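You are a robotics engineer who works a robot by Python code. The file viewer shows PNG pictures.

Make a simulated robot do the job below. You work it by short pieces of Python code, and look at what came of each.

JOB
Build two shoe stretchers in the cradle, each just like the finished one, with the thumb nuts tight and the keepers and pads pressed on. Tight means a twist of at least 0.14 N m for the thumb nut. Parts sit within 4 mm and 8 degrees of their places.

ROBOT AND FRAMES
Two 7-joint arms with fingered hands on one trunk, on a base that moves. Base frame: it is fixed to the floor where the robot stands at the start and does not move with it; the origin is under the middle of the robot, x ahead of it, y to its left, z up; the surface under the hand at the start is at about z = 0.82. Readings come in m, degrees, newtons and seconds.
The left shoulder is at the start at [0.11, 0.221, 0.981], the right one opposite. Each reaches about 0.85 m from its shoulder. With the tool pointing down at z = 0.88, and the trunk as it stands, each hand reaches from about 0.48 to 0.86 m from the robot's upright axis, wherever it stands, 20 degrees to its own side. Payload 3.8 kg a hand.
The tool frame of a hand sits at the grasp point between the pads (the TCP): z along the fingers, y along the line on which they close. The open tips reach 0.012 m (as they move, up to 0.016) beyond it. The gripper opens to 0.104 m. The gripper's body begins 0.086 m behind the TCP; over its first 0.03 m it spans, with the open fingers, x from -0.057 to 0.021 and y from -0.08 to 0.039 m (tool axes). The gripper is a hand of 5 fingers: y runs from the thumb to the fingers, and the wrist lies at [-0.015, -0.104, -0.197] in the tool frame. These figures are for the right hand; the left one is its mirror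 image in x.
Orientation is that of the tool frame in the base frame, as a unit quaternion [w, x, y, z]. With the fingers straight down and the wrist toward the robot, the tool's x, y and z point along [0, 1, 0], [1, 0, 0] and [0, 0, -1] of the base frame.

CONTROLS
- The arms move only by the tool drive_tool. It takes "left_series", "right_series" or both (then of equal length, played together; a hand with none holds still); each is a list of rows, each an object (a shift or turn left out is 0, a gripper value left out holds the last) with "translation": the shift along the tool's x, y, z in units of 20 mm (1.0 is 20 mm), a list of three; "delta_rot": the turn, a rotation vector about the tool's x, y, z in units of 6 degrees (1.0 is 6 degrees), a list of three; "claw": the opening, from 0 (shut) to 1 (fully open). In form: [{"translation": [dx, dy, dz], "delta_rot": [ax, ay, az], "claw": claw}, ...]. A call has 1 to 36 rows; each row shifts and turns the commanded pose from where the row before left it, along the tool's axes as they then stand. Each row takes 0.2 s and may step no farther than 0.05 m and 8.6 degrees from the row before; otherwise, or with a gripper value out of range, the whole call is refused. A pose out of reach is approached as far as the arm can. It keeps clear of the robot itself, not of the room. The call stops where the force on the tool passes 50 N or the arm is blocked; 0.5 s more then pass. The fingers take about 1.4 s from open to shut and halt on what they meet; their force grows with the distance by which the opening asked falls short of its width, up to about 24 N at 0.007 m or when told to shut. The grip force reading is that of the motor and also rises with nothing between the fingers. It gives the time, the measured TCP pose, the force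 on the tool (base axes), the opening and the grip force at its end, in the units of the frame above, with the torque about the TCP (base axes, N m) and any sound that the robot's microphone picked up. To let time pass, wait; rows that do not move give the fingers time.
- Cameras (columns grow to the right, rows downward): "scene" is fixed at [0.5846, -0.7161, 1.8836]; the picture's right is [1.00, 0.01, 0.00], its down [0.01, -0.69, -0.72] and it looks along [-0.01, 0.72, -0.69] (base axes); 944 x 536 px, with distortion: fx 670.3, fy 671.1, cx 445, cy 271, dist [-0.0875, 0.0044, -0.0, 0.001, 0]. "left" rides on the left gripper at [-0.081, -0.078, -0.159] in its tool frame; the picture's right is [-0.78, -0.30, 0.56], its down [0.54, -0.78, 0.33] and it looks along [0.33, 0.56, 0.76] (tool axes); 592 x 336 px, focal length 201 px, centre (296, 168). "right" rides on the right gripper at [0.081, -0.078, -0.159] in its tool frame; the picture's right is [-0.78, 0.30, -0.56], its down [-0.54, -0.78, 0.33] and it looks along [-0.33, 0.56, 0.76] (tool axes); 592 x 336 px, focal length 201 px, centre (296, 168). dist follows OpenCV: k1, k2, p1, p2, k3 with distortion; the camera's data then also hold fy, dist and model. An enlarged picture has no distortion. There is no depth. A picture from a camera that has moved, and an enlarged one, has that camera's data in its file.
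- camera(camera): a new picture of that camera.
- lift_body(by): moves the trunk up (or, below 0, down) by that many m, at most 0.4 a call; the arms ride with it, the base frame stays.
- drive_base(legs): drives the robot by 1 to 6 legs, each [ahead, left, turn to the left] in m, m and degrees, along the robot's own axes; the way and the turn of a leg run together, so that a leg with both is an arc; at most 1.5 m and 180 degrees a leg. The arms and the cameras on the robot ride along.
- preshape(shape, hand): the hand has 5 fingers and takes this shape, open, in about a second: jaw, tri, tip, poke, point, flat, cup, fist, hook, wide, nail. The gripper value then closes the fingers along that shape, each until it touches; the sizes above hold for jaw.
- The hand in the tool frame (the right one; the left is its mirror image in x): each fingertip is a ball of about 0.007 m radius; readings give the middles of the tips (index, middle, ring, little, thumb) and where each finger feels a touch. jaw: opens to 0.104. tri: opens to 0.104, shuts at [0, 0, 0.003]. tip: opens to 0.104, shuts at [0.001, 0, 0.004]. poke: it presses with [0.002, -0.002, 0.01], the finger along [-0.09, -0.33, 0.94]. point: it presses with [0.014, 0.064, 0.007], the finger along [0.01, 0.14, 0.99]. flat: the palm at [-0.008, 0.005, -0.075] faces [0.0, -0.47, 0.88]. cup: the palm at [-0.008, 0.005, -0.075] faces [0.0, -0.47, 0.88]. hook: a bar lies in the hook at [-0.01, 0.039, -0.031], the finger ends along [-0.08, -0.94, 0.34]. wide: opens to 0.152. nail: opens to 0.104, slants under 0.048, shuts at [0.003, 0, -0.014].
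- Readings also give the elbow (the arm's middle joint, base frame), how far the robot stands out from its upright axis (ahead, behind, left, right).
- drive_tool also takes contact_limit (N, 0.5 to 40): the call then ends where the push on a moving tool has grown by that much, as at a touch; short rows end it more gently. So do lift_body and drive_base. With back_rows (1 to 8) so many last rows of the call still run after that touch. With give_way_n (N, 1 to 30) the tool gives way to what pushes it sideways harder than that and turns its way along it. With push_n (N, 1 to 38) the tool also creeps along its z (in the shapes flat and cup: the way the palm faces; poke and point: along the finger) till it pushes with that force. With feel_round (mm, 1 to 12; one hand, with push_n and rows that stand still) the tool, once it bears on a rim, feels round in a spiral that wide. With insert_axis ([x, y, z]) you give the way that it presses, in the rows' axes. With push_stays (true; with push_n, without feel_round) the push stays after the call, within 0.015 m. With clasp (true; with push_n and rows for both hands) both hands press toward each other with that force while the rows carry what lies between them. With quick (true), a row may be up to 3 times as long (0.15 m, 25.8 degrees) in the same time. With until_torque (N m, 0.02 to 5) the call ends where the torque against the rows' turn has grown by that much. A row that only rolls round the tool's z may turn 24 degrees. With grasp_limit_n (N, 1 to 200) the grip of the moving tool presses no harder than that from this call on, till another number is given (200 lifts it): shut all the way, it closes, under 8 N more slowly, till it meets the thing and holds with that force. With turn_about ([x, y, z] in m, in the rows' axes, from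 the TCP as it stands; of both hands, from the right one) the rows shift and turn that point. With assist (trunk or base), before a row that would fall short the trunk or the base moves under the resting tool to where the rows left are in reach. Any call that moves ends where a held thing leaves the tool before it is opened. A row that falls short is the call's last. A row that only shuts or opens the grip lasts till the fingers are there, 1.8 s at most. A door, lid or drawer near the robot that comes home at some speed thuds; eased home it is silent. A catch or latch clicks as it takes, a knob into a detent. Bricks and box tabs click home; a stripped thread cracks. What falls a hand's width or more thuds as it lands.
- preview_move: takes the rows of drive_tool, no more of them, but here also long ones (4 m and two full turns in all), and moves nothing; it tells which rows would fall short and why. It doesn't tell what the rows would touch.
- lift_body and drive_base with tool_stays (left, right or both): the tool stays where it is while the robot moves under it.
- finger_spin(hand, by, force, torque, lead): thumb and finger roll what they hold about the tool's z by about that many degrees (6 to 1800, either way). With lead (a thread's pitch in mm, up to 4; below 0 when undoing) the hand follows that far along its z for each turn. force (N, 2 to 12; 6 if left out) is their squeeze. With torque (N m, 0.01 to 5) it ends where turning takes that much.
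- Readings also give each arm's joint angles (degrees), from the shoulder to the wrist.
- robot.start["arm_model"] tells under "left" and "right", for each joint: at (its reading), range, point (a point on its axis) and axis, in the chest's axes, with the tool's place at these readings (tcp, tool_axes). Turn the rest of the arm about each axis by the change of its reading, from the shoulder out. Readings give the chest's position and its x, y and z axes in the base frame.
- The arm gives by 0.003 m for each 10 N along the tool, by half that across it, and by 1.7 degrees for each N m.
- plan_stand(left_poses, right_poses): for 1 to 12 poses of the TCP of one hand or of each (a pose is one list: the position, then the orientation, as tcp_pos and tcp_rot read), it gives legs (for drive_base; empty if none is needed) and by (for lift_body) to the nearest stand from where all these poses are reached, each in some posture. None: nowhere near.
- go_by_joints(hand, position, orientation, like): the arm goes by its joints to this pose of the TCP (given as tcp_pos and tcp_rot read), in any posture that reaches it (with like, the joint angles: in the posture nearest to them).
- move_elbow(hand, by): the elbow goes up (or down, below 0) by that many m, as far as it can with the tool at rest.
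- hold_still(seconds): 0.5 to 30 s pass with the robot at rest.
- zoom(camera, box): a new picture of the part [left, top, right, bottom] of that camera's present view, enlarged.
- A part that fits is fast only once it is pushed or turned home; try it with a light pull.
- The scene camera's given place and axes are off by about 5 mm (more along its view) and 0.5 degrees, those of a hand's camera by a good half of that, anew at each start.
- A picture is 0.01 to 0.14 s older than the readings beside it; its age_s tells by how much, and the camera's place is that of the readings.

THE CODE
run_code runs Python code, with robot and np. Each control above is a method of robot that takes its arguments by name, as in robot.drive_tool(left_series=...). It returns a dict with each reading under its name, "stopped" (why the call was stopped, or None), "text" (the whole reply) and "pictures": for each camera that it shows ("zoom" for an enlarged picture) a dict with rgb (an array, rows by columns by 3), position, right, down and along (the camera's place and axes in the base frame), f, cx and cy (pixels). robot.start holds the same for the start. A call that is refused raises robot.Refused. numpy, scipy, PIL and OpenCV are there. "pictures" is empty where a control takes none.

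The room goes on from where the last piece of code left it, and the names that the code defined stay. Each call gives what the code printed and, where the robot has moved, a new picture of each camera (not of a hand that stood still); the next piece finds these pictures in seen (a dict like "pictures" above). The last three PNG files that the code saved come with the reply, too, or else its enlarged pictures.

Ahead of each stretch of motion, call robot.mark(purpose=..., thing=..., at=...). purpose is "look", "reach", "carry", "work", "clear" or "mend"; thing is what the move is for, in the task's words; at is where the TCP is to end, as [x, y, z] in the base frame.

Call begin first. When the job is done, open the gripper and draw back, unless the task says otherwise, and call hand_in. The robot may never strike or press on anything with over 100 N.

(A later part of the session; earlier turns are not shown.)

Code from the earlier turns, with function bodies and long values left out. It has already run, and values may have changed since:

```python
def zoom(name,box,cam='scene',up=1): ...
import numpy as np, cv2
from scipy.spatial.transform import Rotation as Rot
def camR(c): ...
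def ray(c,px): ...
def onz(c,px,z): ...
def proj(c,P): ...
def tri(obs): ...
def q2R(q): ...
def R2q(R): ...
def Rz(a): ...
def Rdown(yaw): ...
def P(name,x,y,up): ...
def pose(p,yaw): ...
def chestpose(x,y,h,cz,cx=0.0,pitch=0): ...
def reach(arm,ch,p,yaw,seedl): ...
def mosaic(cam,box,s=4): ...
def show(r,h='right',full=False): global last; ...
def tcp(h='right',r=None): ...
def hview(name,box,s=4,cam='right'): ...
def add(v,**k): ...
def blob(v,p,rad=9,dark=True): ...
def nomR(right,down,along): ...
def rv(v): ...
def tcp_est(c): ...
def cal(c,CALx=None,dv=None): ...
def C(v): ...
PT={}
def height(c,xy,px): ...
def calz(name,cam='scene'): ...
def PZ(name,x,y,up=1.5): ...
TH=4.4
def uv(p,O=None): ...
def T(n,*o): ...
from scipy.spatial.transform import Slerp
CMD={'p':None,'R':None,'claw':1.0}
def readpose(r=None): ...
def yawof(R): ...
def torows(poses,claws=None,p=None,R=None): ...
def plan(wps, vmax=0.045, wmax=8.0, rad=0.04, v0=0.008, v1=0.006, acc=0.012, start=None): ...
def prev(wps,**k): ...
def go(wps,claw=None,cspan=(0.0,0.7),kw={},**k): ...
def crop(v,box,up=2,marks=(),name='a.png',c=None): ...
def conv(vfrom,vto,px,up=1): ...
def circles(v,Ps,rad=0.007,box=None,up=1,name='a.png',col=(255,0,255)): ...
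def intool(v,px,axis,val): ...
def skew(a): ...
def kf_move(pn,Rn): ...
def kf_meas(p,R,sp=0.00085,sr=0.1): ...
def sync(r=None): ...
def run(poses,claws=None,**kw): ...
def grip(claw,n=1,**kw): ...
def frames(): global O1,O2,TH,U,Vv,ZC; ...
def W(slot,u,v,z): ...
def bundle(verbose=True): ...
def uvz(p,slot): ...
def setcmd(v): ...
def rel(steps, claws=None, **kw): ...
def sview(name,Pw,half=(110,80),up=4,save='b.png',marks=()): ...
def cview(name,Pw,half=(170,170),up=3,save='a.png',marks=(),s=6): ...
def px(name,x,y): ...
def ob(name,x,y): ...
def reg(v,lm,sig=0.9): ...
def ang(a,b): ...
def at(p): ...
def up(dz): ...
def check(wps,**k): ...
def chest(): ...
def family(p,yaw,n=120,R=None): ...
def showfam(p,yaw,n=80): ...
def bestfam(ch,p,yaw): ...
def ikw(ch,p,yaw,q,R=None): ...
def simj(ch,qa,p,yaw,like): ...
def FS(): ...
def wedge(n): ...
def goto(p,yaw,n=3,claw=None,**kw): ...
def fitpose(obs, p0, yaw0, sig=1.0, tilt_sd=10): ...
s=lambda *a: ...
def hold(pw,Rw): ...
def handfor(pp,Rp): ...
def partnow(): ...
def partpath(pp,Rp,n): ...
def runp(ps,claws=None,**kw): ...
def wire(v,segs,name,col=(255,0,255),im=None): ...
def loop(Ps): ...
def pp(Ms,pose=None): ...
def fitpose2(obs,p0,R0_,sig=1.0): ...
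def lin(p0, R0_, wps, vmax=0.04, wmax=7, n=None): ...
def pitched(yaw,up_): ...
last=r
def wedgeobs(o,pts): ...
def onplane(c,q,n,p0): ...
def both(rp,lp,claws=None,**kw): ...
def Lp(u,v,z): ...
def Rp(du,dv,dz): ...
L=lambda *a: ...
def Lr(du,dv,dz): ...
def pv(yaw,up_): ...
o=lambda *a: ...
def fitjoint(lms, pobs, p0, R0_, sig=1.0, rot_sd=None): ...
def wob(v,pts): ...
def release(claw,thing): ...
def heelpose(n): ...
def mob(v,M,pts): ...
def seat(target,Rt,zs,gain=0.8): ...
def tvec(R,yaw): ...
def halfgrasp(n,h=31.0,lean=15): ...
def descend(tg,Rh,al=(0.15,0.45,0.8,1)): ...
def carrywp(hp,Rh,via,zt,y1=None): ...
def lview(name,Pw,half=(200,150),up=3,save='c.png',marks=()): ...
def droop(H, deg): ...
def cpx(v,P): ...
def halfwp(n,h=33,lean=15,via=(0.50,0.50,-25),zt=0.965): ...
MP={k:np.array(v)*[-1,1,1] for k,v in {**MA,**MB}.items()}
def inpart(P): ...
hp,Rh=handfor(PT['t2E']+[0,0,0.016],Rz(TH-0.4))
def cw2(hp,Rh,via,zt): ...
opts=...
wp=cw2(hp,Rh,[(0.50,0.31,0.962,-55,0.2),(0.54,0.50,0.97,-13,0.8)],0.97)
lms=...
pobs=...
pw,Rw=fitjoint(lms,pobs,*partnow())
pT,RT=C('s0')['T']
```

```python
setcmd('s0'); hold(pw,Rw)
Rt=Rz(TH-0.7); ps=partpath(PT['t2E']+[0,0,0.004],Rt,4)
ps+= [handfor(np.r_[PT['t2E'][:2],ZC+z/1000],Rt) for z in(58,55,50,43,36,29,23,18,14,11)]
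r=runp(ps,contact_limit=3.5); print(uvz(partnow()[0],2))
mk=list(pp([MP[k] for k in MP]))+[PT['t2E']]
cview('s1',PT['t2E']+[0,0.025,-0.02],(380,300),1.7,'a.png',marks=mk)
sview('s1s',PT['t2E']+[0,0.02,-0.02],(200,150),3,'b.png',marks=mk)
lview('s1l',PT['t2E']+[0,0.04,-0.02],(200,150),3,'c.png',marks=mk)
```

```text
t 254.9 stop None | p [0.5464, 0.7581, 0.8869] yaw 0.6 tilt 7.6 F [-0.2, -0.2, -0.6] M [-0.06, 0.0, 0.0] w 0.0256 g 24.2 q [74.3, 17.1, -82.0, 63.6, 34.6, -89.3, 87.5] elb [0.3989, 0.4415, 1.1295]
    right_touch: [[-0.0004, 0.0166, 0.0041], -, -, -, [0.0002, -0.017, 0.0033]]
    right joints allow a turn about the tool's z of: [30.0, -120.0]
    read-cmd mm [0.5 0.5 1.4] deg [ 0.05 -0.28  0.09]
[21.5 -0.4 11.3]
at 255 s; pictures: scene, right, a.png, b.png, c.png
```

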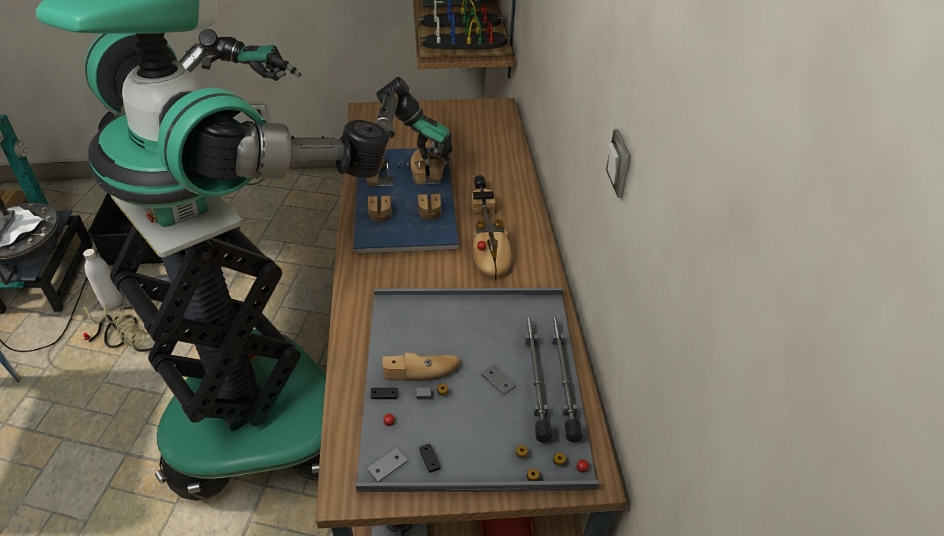

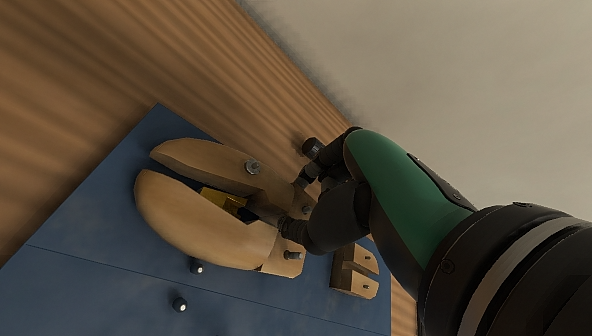

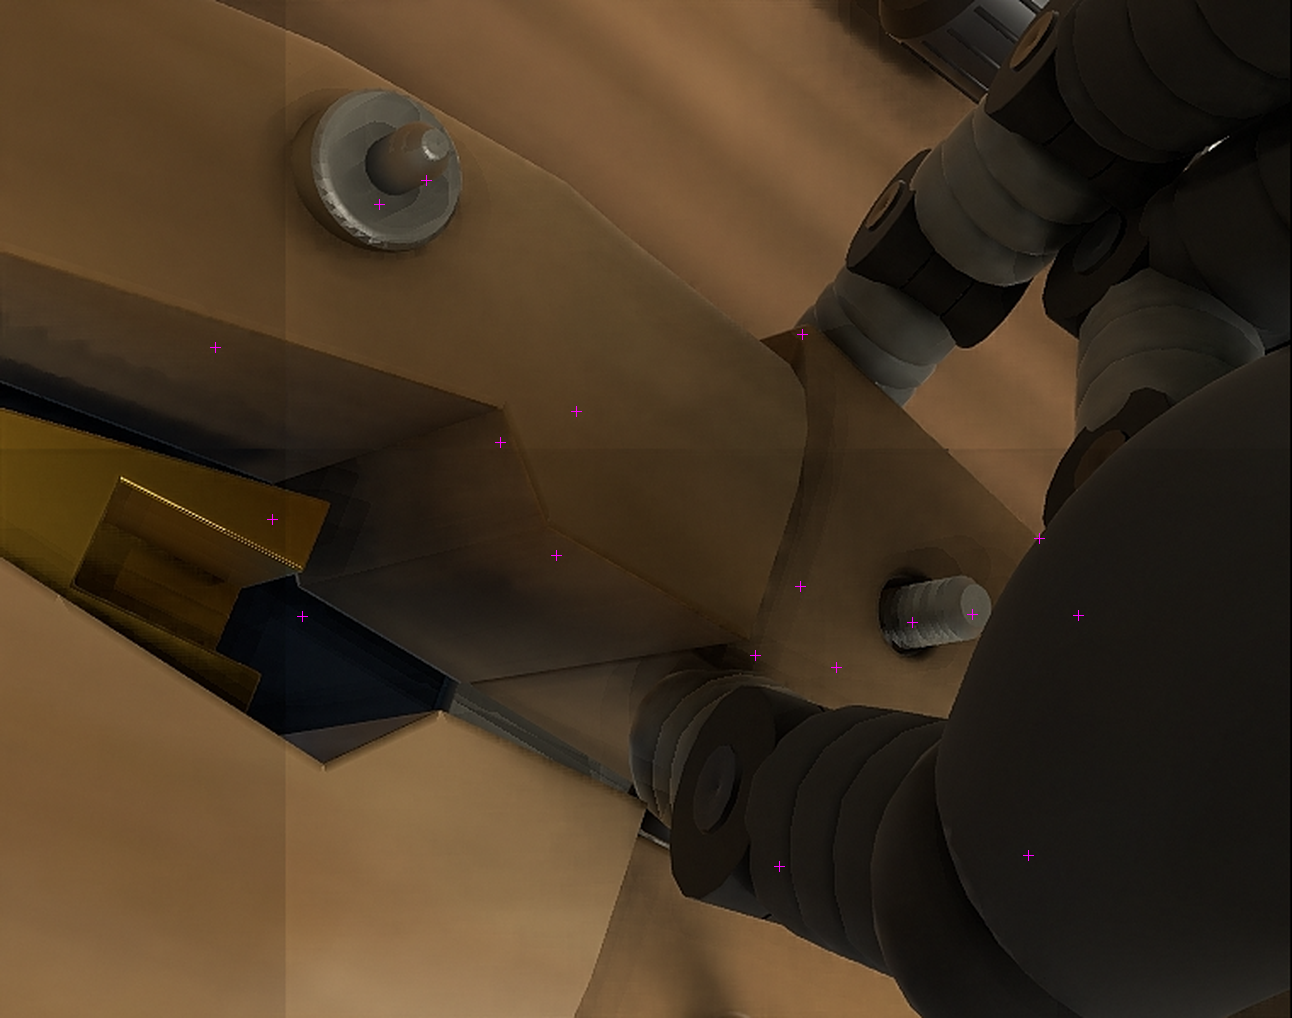

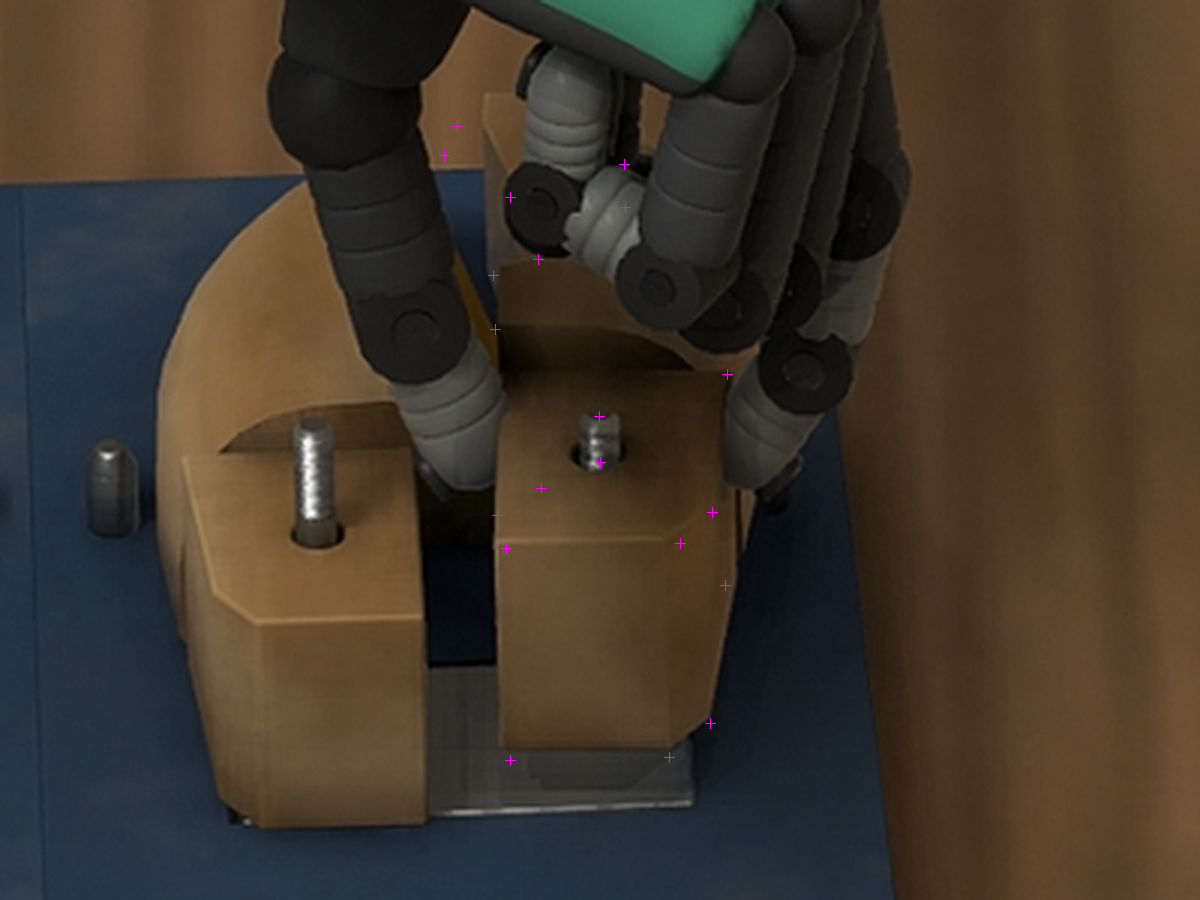

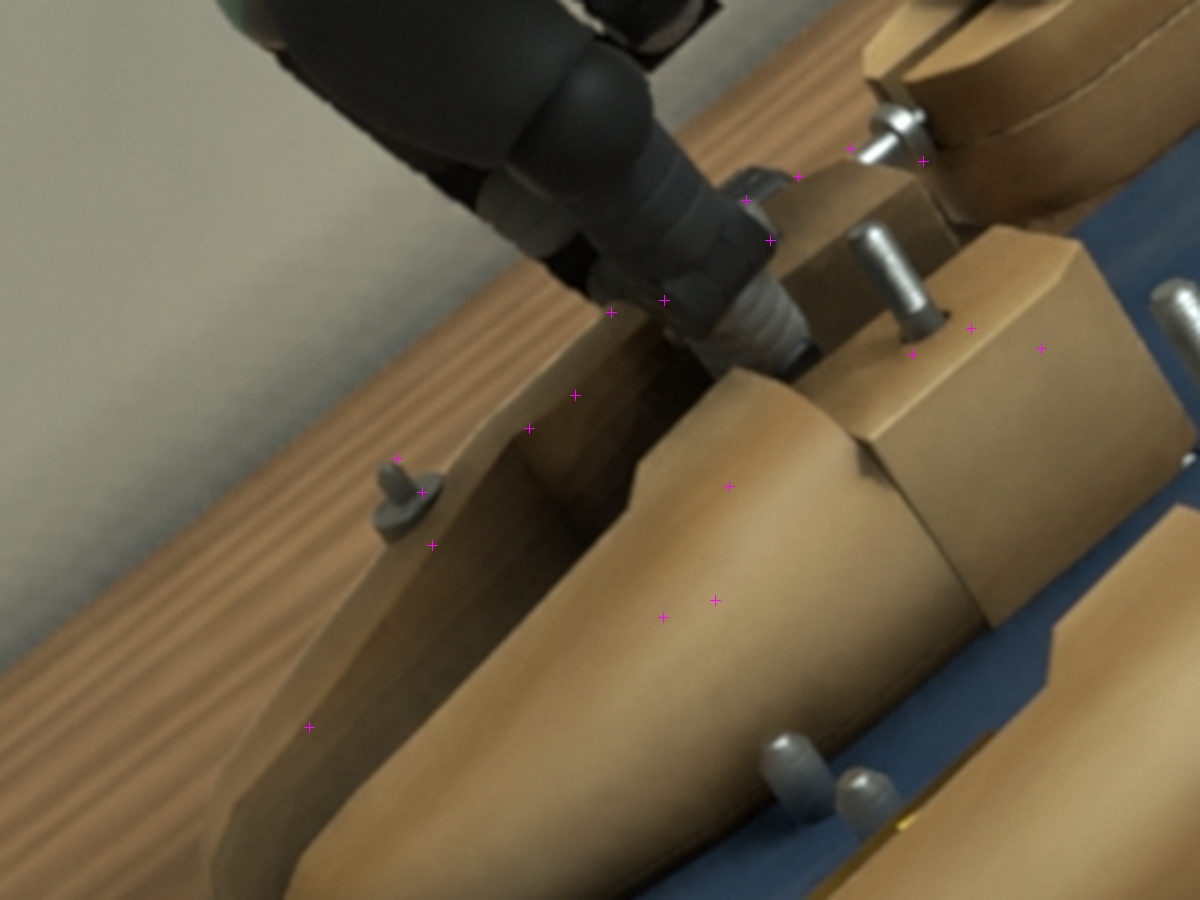

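```python
lms=[('s1','t2E',(975,606)),('s1','g2rE',(330,502)),('s1l','t2W',(866,228)),('s1l','pn3',(783,741)),('s1l','pn2',(858,777))]
pobs=[('s1',MP['h'],(915,612)),('s1',MP['pin'],(433,146)),('s1',MP['n1'],(503,408)),('s1',MP['n0b'],(298,585)),('s1',MP['fo'],(809,324)),
('s1s',MP['h'],(598,455)),('s1s',MP['ri'],(495,541)),('s1s',MP['rib'],(501,746)),('s1l',MP['pin'],(387,463))]
pw,Rw=fitjoint(lms,pobs,*partnow()); print(uvz(pw,2),uvz(PT['t2E'],2))
print(uvz(pw+Rw@MP['pin']/1000,2),uvz(pw+Rw@MP['n1']/1000,2))
sview('s1s2',W(2,0,90,0.87),(200,150),3,'b.png',marks=[PT['pn4']])
```

```text
res [0.6 0.6 1.3 1.2 0.3 2.5 2.  2.  2.1 2.3 0.9 1.1 1.3 0.3] sd [0.2 0.3 0.2] [0.2 0.3 0.2] dv [array([-0.9, -0.1, -0.3]), array([ 0.1, -0.2,  0.4])] rot [-0.  -0.5 -2.8]
[21.1  0.7 12. ] [21.2 -0.5 57.1]
[30.3 66.4 58.1] [15.8 50.1 52.7]
at 255 s; pictures: b.png
```

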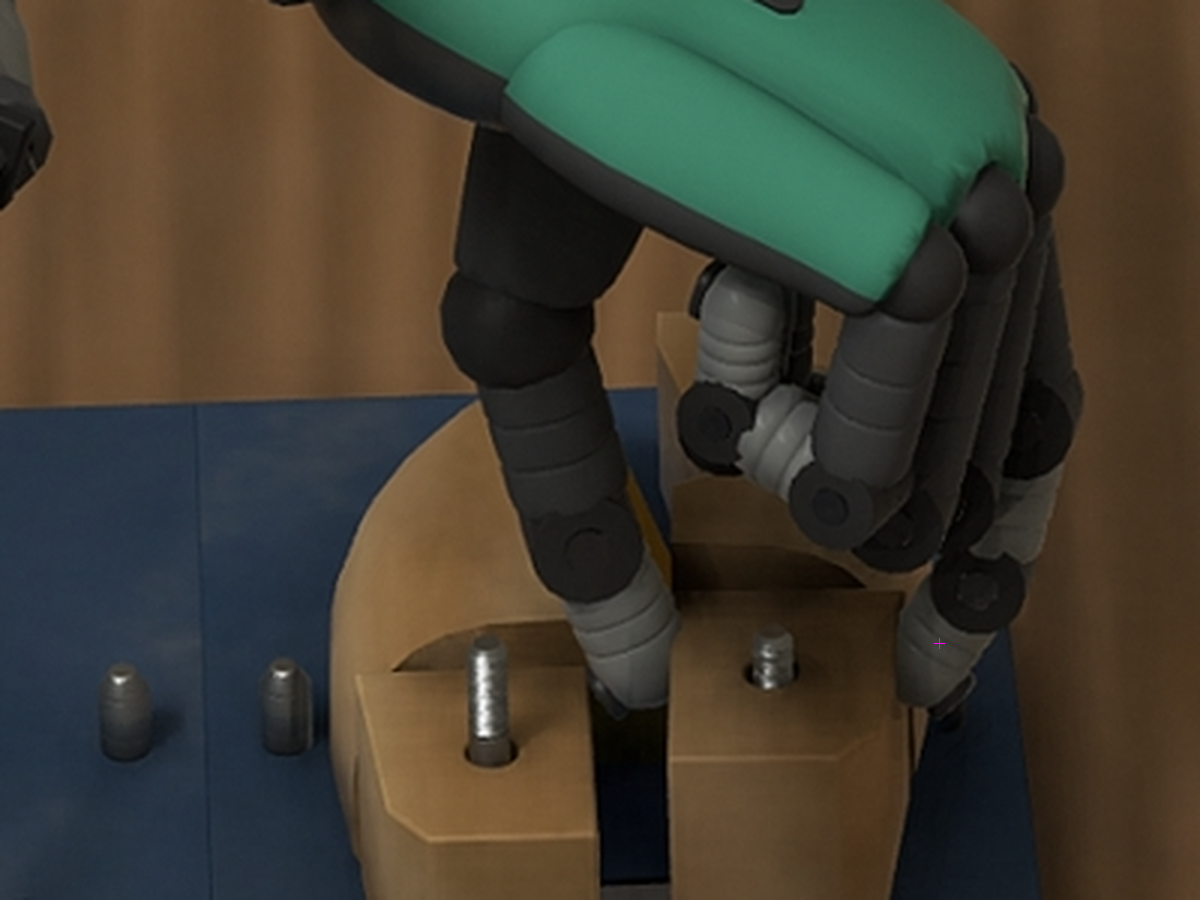

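```python
setcmd('s1'); hold(pw,Rw); p0,R0_=partnow()
r=runp([handfor(p0+[0,-0.0004,-0.0007],Rz(1.3)@R0_),handfor(p0+[0,-0.0006,-0.002],Rz(2.4)@R0_)],contact_limit=3.5)
ok=release(0.37,'toe half with the pad pin')
seatP=(np.r_[PT['t2E'][:2],ZC],Rz(TH)); mk=list(pp([MP[k] for k in('h','pin','ri','rib','n1','fo')],seatP))
cview('s2',PT['t2E']+[0,0.025,-0.02],(380,300),1.7,'a.png',marks=mk)
sview('s2s',PT['t2E']+[0,0.02,-0.02],(200,150),3,'b.png',marks=mk)
```

```text
t 255.8 stop None | p [0.5453, 0.7585, 0.884] yaw 3.2 tilt 7.1 F [0.5, -0.2, -0.8] M [-0.07, -0.02, -0.01] w 0.0256 g 23.3 q [75.0, 18.7, -83.7, 65.7, 35.9, -87.4, 86.7] elb [0.4048, 0.4392, 1.1308]
    right_touch: [[0.0002, 0.0169, 0.004], -, -, -, [0.0003, -0.0166, 0.0031]]
    right joints allow a turn about the tool's z of: [40.0, -120.0]
    read-cmd mm [-0.3  1.2 -0.2] deg [0.39 0.23 0.18]
t 257.3 stop None | p [0.548, 0.7585, 0.8845] yaw 3.2 tilt 7.1 F [3.5, 0.6, 2.1] M [0.02, 0.02, -0.01] w 0.0391 g 0.1 q [75.0, 18.6, -83.6, 65.5, 35.9, -87.3, 86.7] elb [0.4048, 0.4392, 1.1308]
    left_mean force: [-0.08, -0.05, 0.15]
    right_mean force: [1.8, 0.01, 0.43]
    right_touch: [-, -, -, -, [0.0032, -0.0303, 0.0053]]
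    right joints allow a turn about the tool's z of: [40.0, -120.0]
at 257 s; pictures: scene, right, a.png, b.png
```

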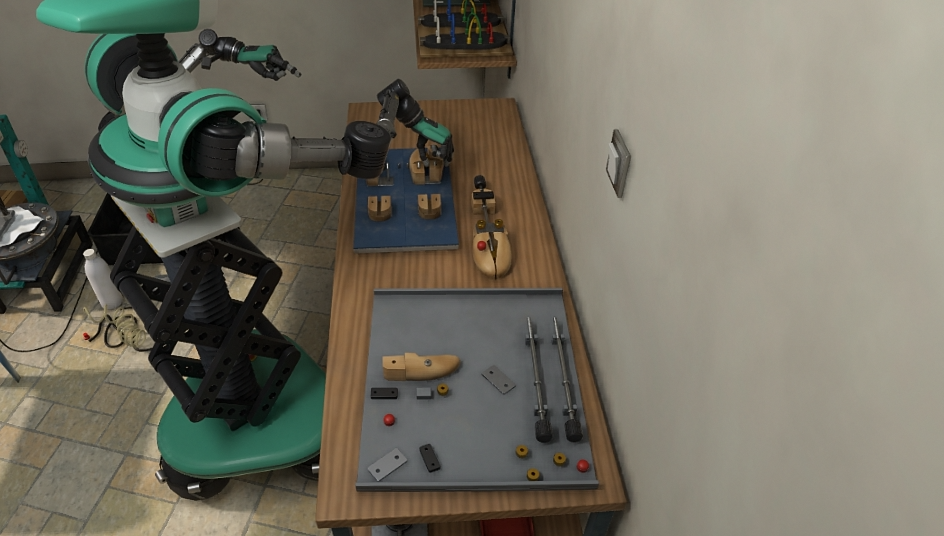

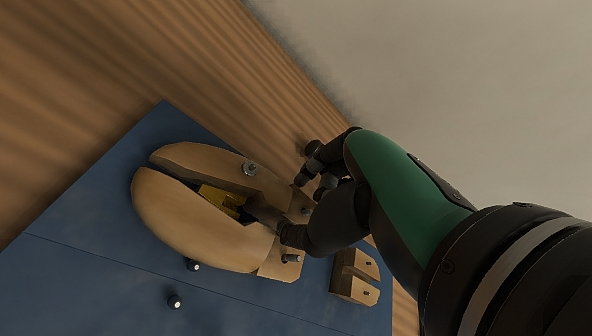

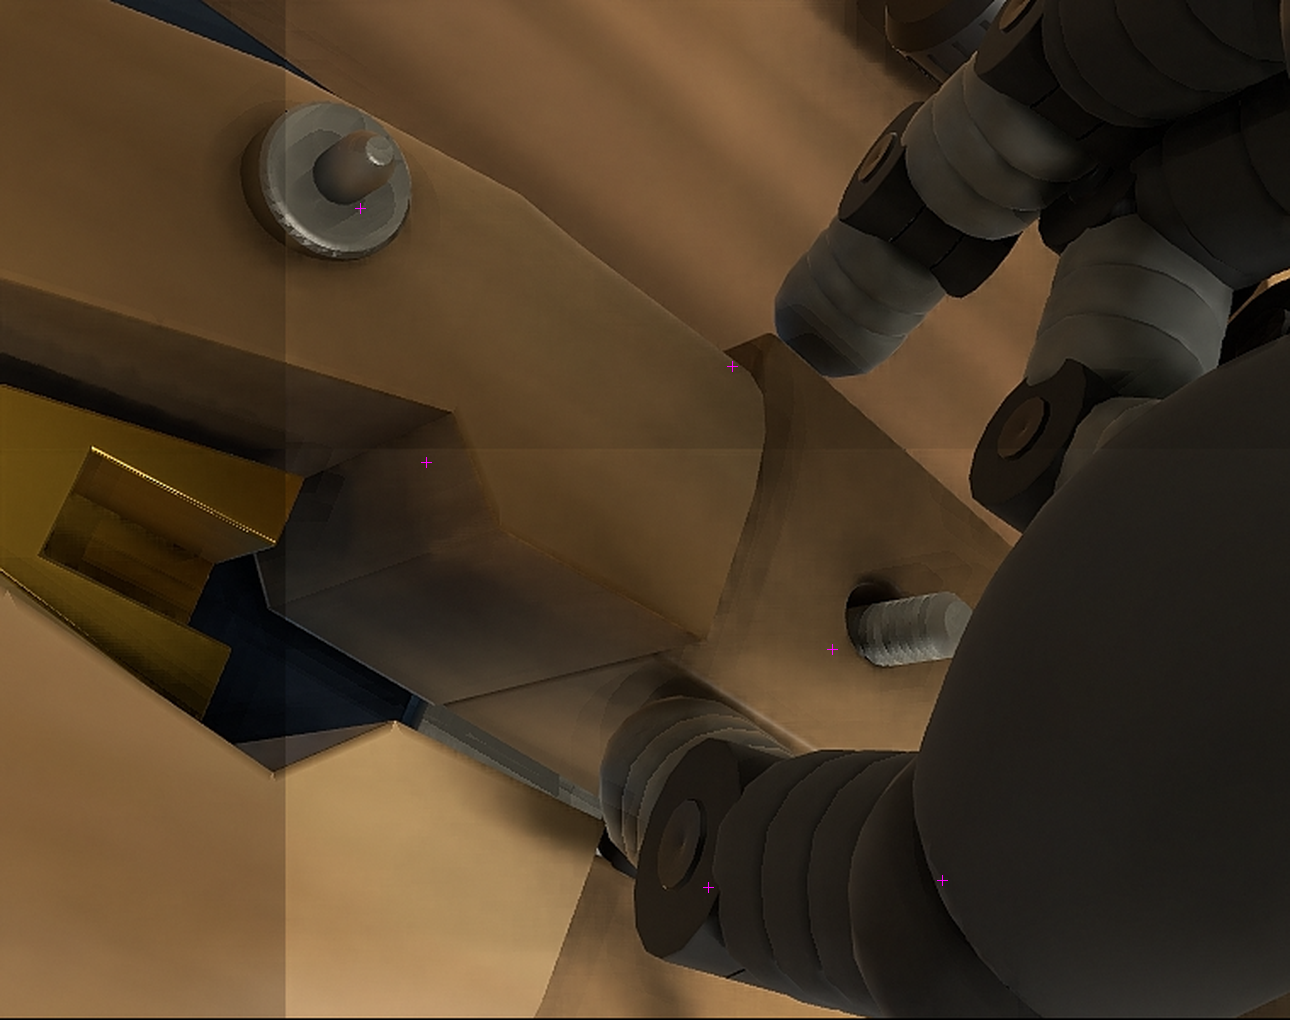

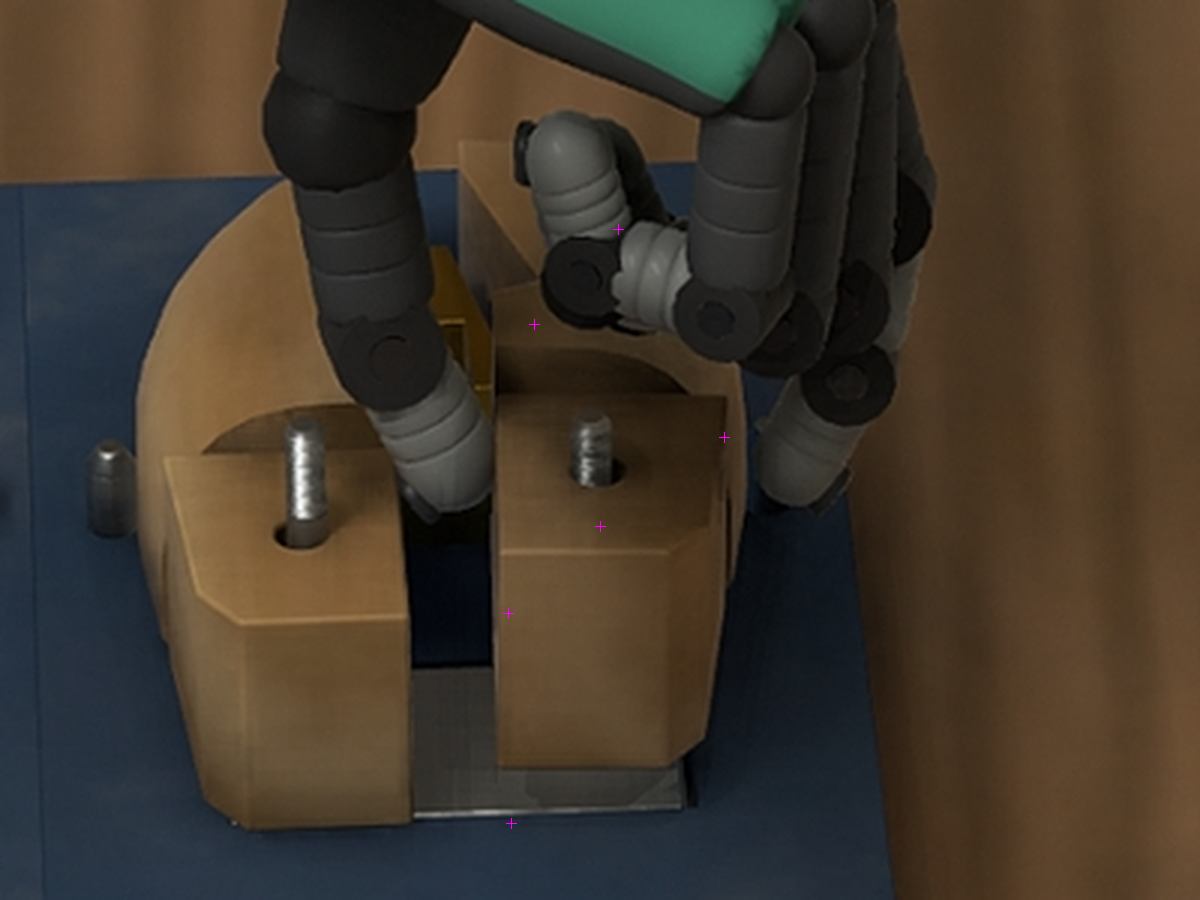

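```python
lms=[('s2','g2rE',(305,479))]
pobs=[('s2',MP['h'],(880,622)),('s2',MP['pin'],(377,149)),('s2',MP['n1'],(452,411)),('s2',MP['n0b'],(269,608)),('s2',MP['fo'],(770,334)),
('s2s',MP['h'],(598,470)),('s2s',MP['ri'],(499,551)),('s2s',MP['rib'],(499,767)),('s2s',MP['fo'],(727,397))]
pw,Rw=fitjoint(lms,pobs,*partnow()); print(uvz(pw,2),uvz(PT['t2E'],2))
print(uvz(pw+Rw@MP['pin']/1000,2),uvz(pw+Rw@MP['n1']/1000,2),uvz(pw+Rw@[-0.019,0.132,0],2))
lview('s2l',PT['t2E']+[0,0.06,-0.02],(200,150),3,'c.png')
cview('s2b',W(2,10,90,0.87),(380,300),1.7,'a.png',marks=[PT['pn4']])
```

```text
res [0.7 1.3 1.6 1.5 1.4 1.8 0.8 0.8 0.6 0.8] sd [0.2 0.3 0.2] [0.3 0.3 0.2] dv [array([-0.5, -2.2,  0. ])] rot [-2.9  1.4 -1.6]
[19.9 -1.9  9.3] [21.2 -0.5 57.1]
[29.3 66.1 51.7] [15.  49.3 47.6] [  4.6 130.4   3. ]
at 257 s; pictures: c.png, a.png
```

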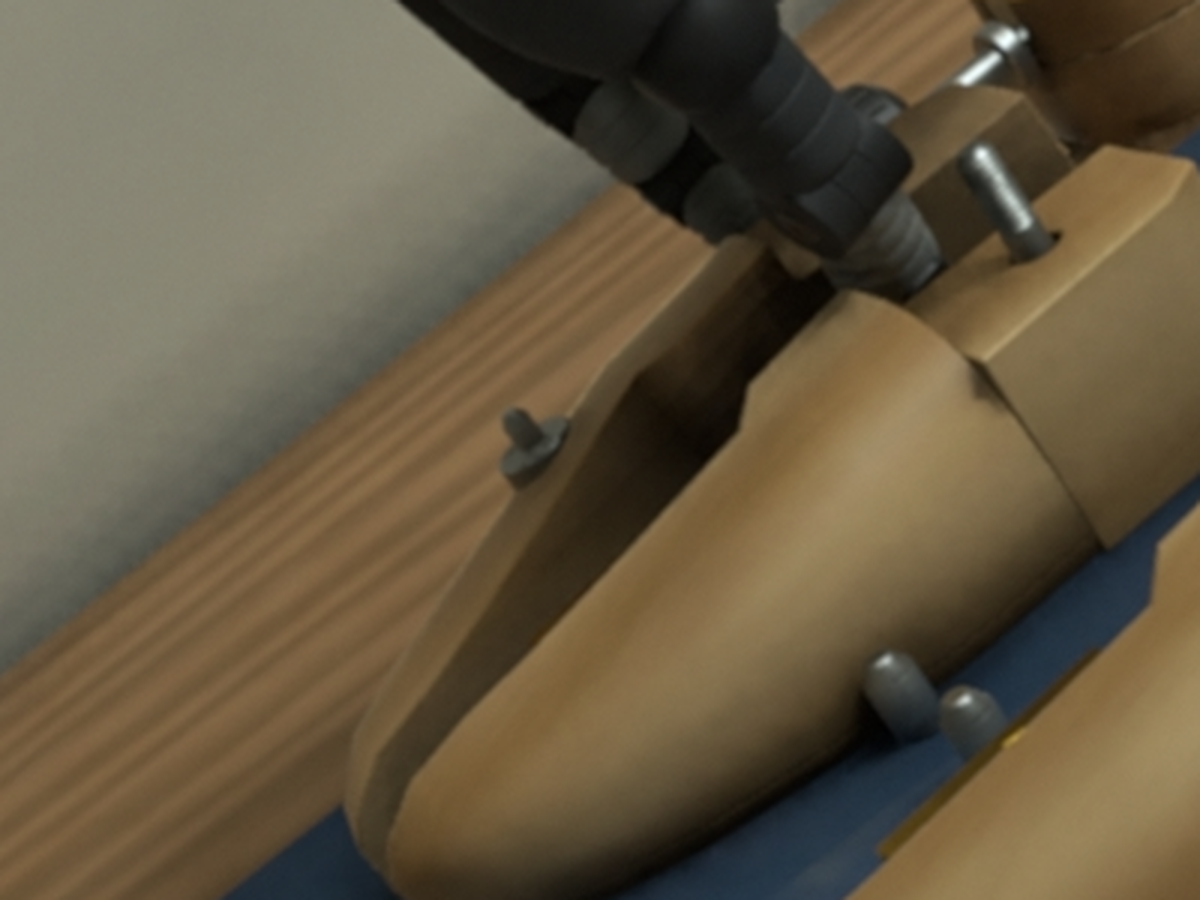

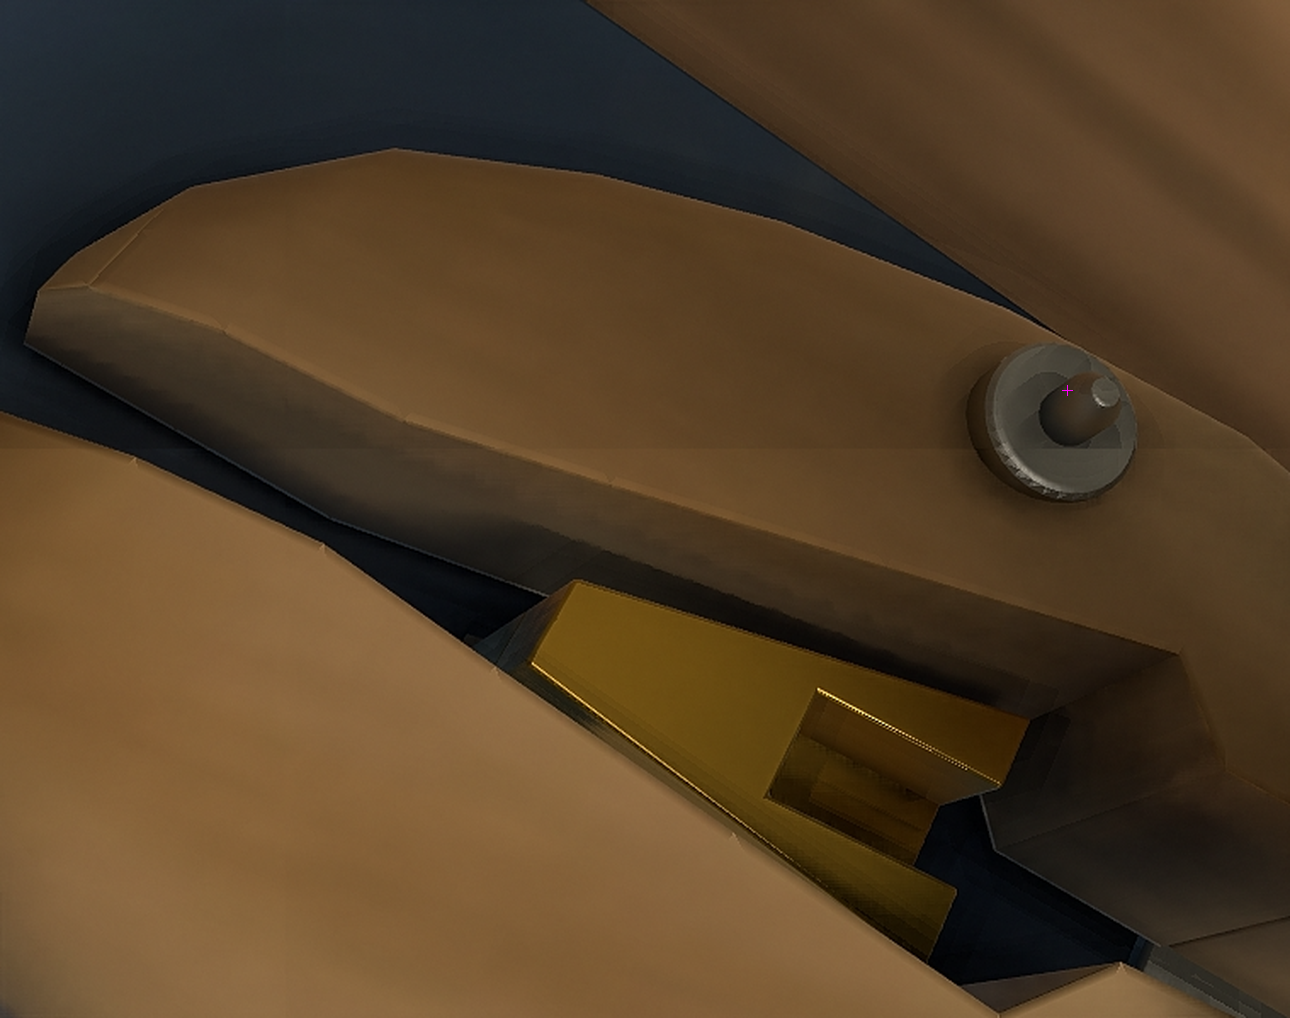

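```python
sync(); pT,RT=CMD['p'].copy(),CMD['R'].copy(); ti=np.array(last['right_fingertips'][0]); tt=np.array(last['right_fingertips'][4]); print(ti,tt,uvz(pT+RT@ti,2),uvz(pT+RT@tt,2))
Rn=Rdown(TH); sl=Slerp([0,1],Rot.from_matrix([RT,Rn])); s0=uvz(pT+RT@ti,2)
def tipat(slot,u,v,z,R,t=None): return (W(slot,u,v,ZC+z/1000)-R@(ti if t is None else t),R)
path=[(s0[0],s0[1],s0[2]+8,0),(s0[0],s0[1]-4,s0[2]+16,0.15),(s0[0]-2,-4,59,0.5),(36,-13,59,0.85),(26,-14.5,58,1),(22,-14.5,55.5,1)]
ps=[tipat(2,u,v,z,sl(a).as_matrix()) for u,v,z,a in path]
robot.mark(purpose='work',thing='toe half with the pad pin',at=at(tipat(2,22,-14.5,44.5,Rn)[0]))
r=runp(ps,contact_limit=5)
if not r['stopped']:
    r=runp([tipat(2,22,-14.5,z,Rn) for z in(52,49,46,44)],contact_limit=5)
print(uvz(CMD['p']+CMD['R']@ti,2))
sview('s3s',PT['t2E']+[0,0.02,-0.02],(200,150),3,'b.png',marks=mk)
cview('s3',W(2,10,50,0.87),(380,300),1.7,'a.png',marks=mk)
```

```text
[-0.0002  0.0261  0.0039] [ 0.0003 -0.0258  0.0025] [52.  12.2 40.8] [ 0.1 13.9 42. ]
t 260.1 stop None | p [0.518, 0.728, 0.8999] yaw 4.1 tilt 0.4 F [-0.4, 0.8, -0.9] M [0.01, -0.02, 0.0] w 0.0396 g 0.1 q [71.9, 30.7, -80.8, 87.0, 34.4, -89.4, 94.2] elb [0.4279, 0.3762, 1.1267]
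    right joints allow a turn about the tool's z of: [70.0, -150.0]
    read-cmd mm [-2.2 -0.7  0.6] deg [-0.33  0.15 -0.12]
t 261.7 stop stopped in row 4 (right hand): the force on the tool changed by as much as was asked; the commanded pose now lies on the row's line, as far along as the tool got | p [0.5196, 0.7292, 0.8904] yaw 4.3 tilt 0.4 F [-1.0, -0.8, 1.0] M [0.04, 0.0, -0.01] w 0.0397 g 0.0 q [71.0, 30.3, -81.0, 86.0, 33.5, -88.4, 94.5] elb [0.427, 0.3809, 1.1233]
    right_touch: [[0.0028, 0.0274, 0.0116], -, -, -, -]
    right joints allow a turn about the tool's z of: [70.0, -150.0]
    stopped in row 4 (right hand): the force on the tool changed by as much as was asked; the commanded pose now lies on the row's line, as far along as the tool got
[ 21.5 -13.9  46.7]
at 262 s; pictures: scene, right, b.png, a.png
```

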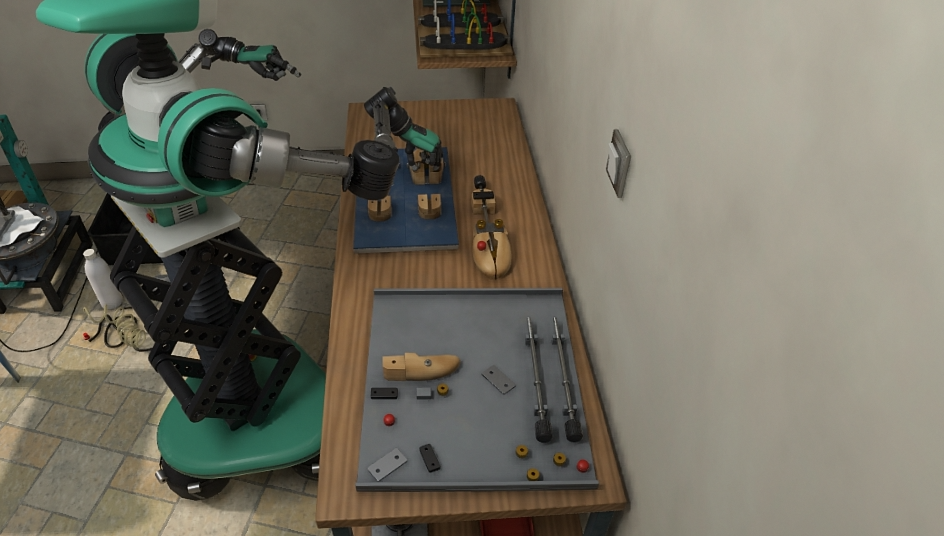

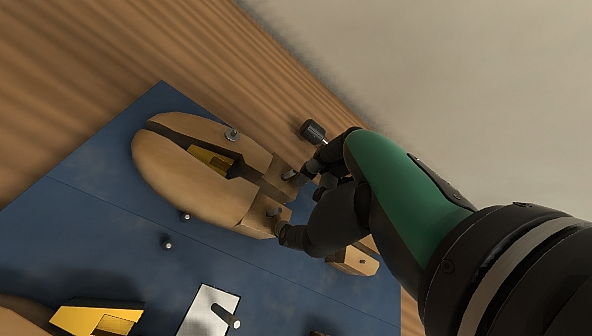

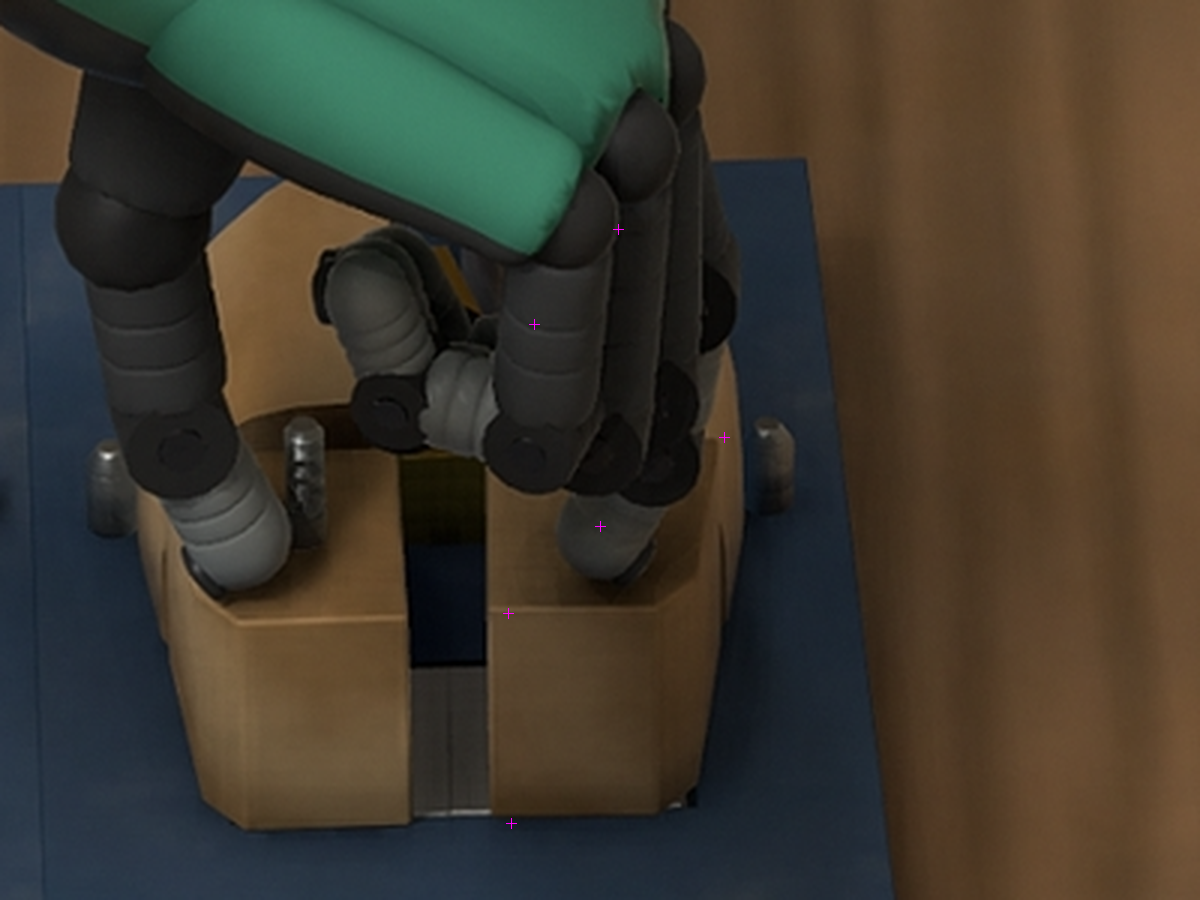

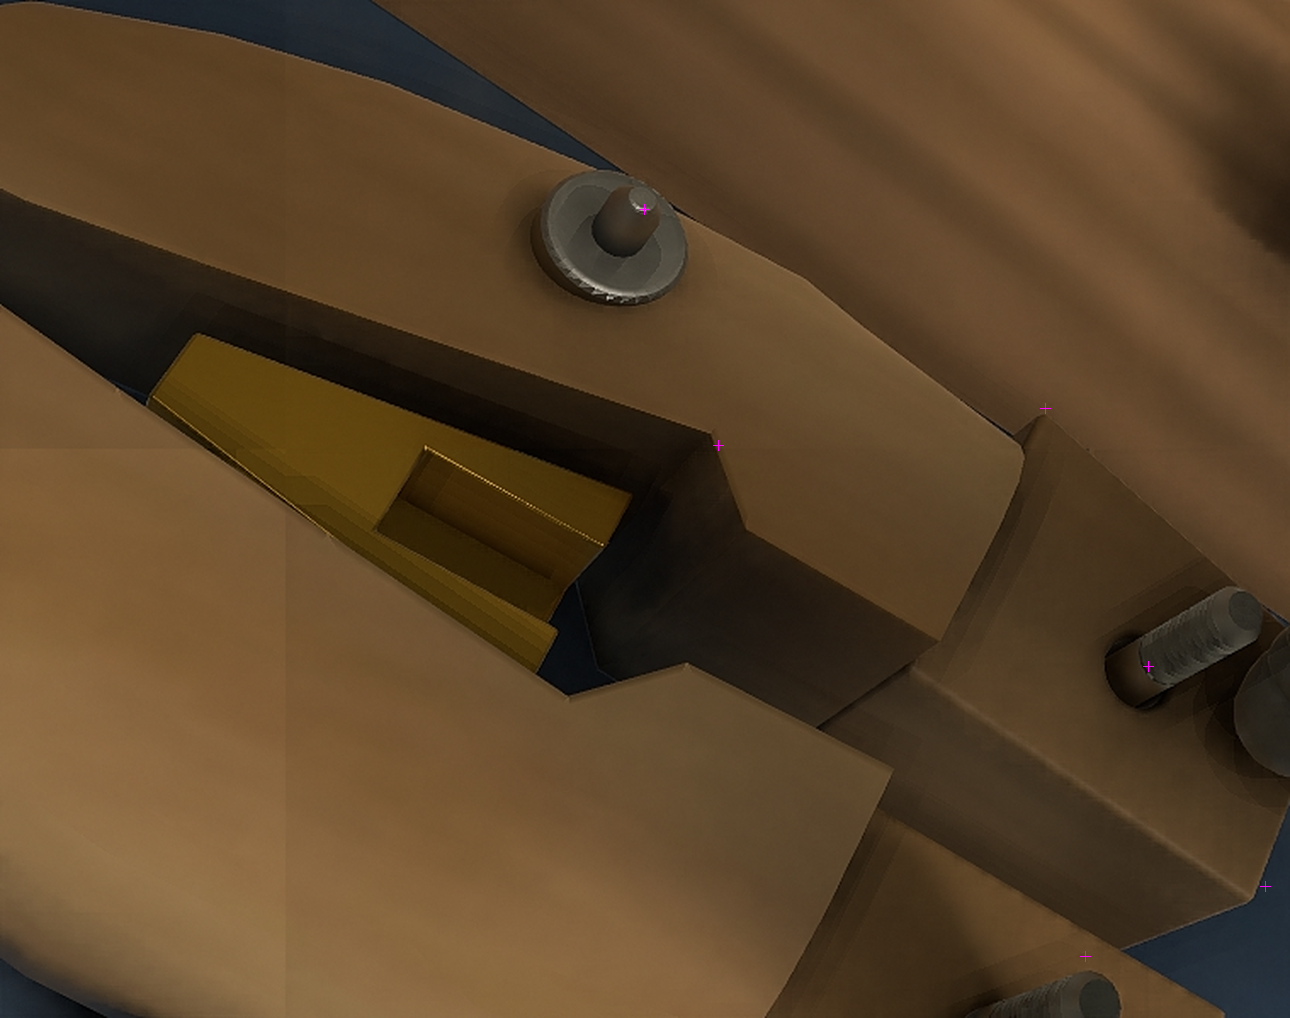

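```python
lms=[('s3','g2rE',(632,496)),('s3','g2tE',(198,334))]
pobs=[('s3',MP['pin'],(641,199)),('s3',MP['n1'],(711,433)),('s3',MP['n0b'],(597,668)),('s3',MP['fo'],(1046,413)),('s3',MP['ri'],(1252,902)),('s3s',MP['ri'],(487,607)),('s3s',MP['rib'],(492,815)),('s3s',MP['fo'],(721,437))]
pw,Rw=fitjoint(lms,pobs,*seatP); print(uvz(pw,2),uvz(PT['t2E'],2))
print(uvz(pw+Rw@MP['ri']/1000,2),uvz(pw+Rw@MP['di']/1000,2),uvz(pw+Rw@MP['n0']/1000,2))
for q in[(408,617),(487,607),(398,450)]: print(uvz(onz(C('s3s'),px('s3s',*q),ZC+0.0377),2))
print('stud W',uvz(tri([ob('s3',1099,994),ob('s3s',303,425)])[0],2),'E',uvz(onz(C('s3'),px('s3',1243,609),ZC+0.0571),2))
for q in[(604,545),(556,631),(426,447),(375,531)]: print('notch',uvz(onz(C('s3'),px('s3',*q),ZC+0.0282),2))
```

```text
res [2.7 2.5 2.2 1.7 1.5 1.2 1.1 0.8 0.2 1.2] sd [0.2 0.2 0.3] [0.3 0.3 0.2] dv [array([ 0.2, -0.6, -0. ])] rot [ 0.   0.  -2.4]
[19.3 -0.2  0.9] [21.2 -0.5 57.1]
[  3.9 -20.8  38.5] [ 5.8 23.  47.2] [ 6.8 42.2 43.9]
[ -8.  -21.9  37.7]
[  3.6 -20.   37.7]
[-7.7 21.  37.7]
stud W [-21.6  -0.3  57.4] E [20.5 -0.4 57.1]
notch [ 5.8 50.8 28.2]
notch [-4.2 50.5 28.2]
notch [ 5.  68.7 28.2]
notch [-4.7 68.2 28.2]
at 262 s; pictures: none, as the robot has not moved
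```

```python
r=rel([(0,0,-1.2),(1.5,0,-1.4),(3.0,0,-1.4)],contact_limit=9)
sview('s4s',PT['t2E']+[0,0.02,-0.02],(200,150),3,'b.png',marks=mk)
```

```text
t 262.8 stop None | p [0.5206, 0.7286, 0.891] yaw 4.3 tilt 0.3 F [-0.9, 0.3, 3.2] M [-0.03, 0.02, -0.01] w 0.0398 g 0.1 q [71.0, 30.3, -81.0, 85.6, 33.5, -88.1, 94.2] elb [0.427, 0.3809, 1.1233]
    right_touch: [[0.0043, 0.0269, 0.0116], -, -, -, [0.0039, -0.0321, 0.0118]]
    right joints allow a turn about the tool's z of: [70.0, -150.0]
    read-cmd mm [-2.  -0.8  2. ] deg [ 0.08  0.08 -0.  ]
at 263 s; pictures: scene, b.png
```

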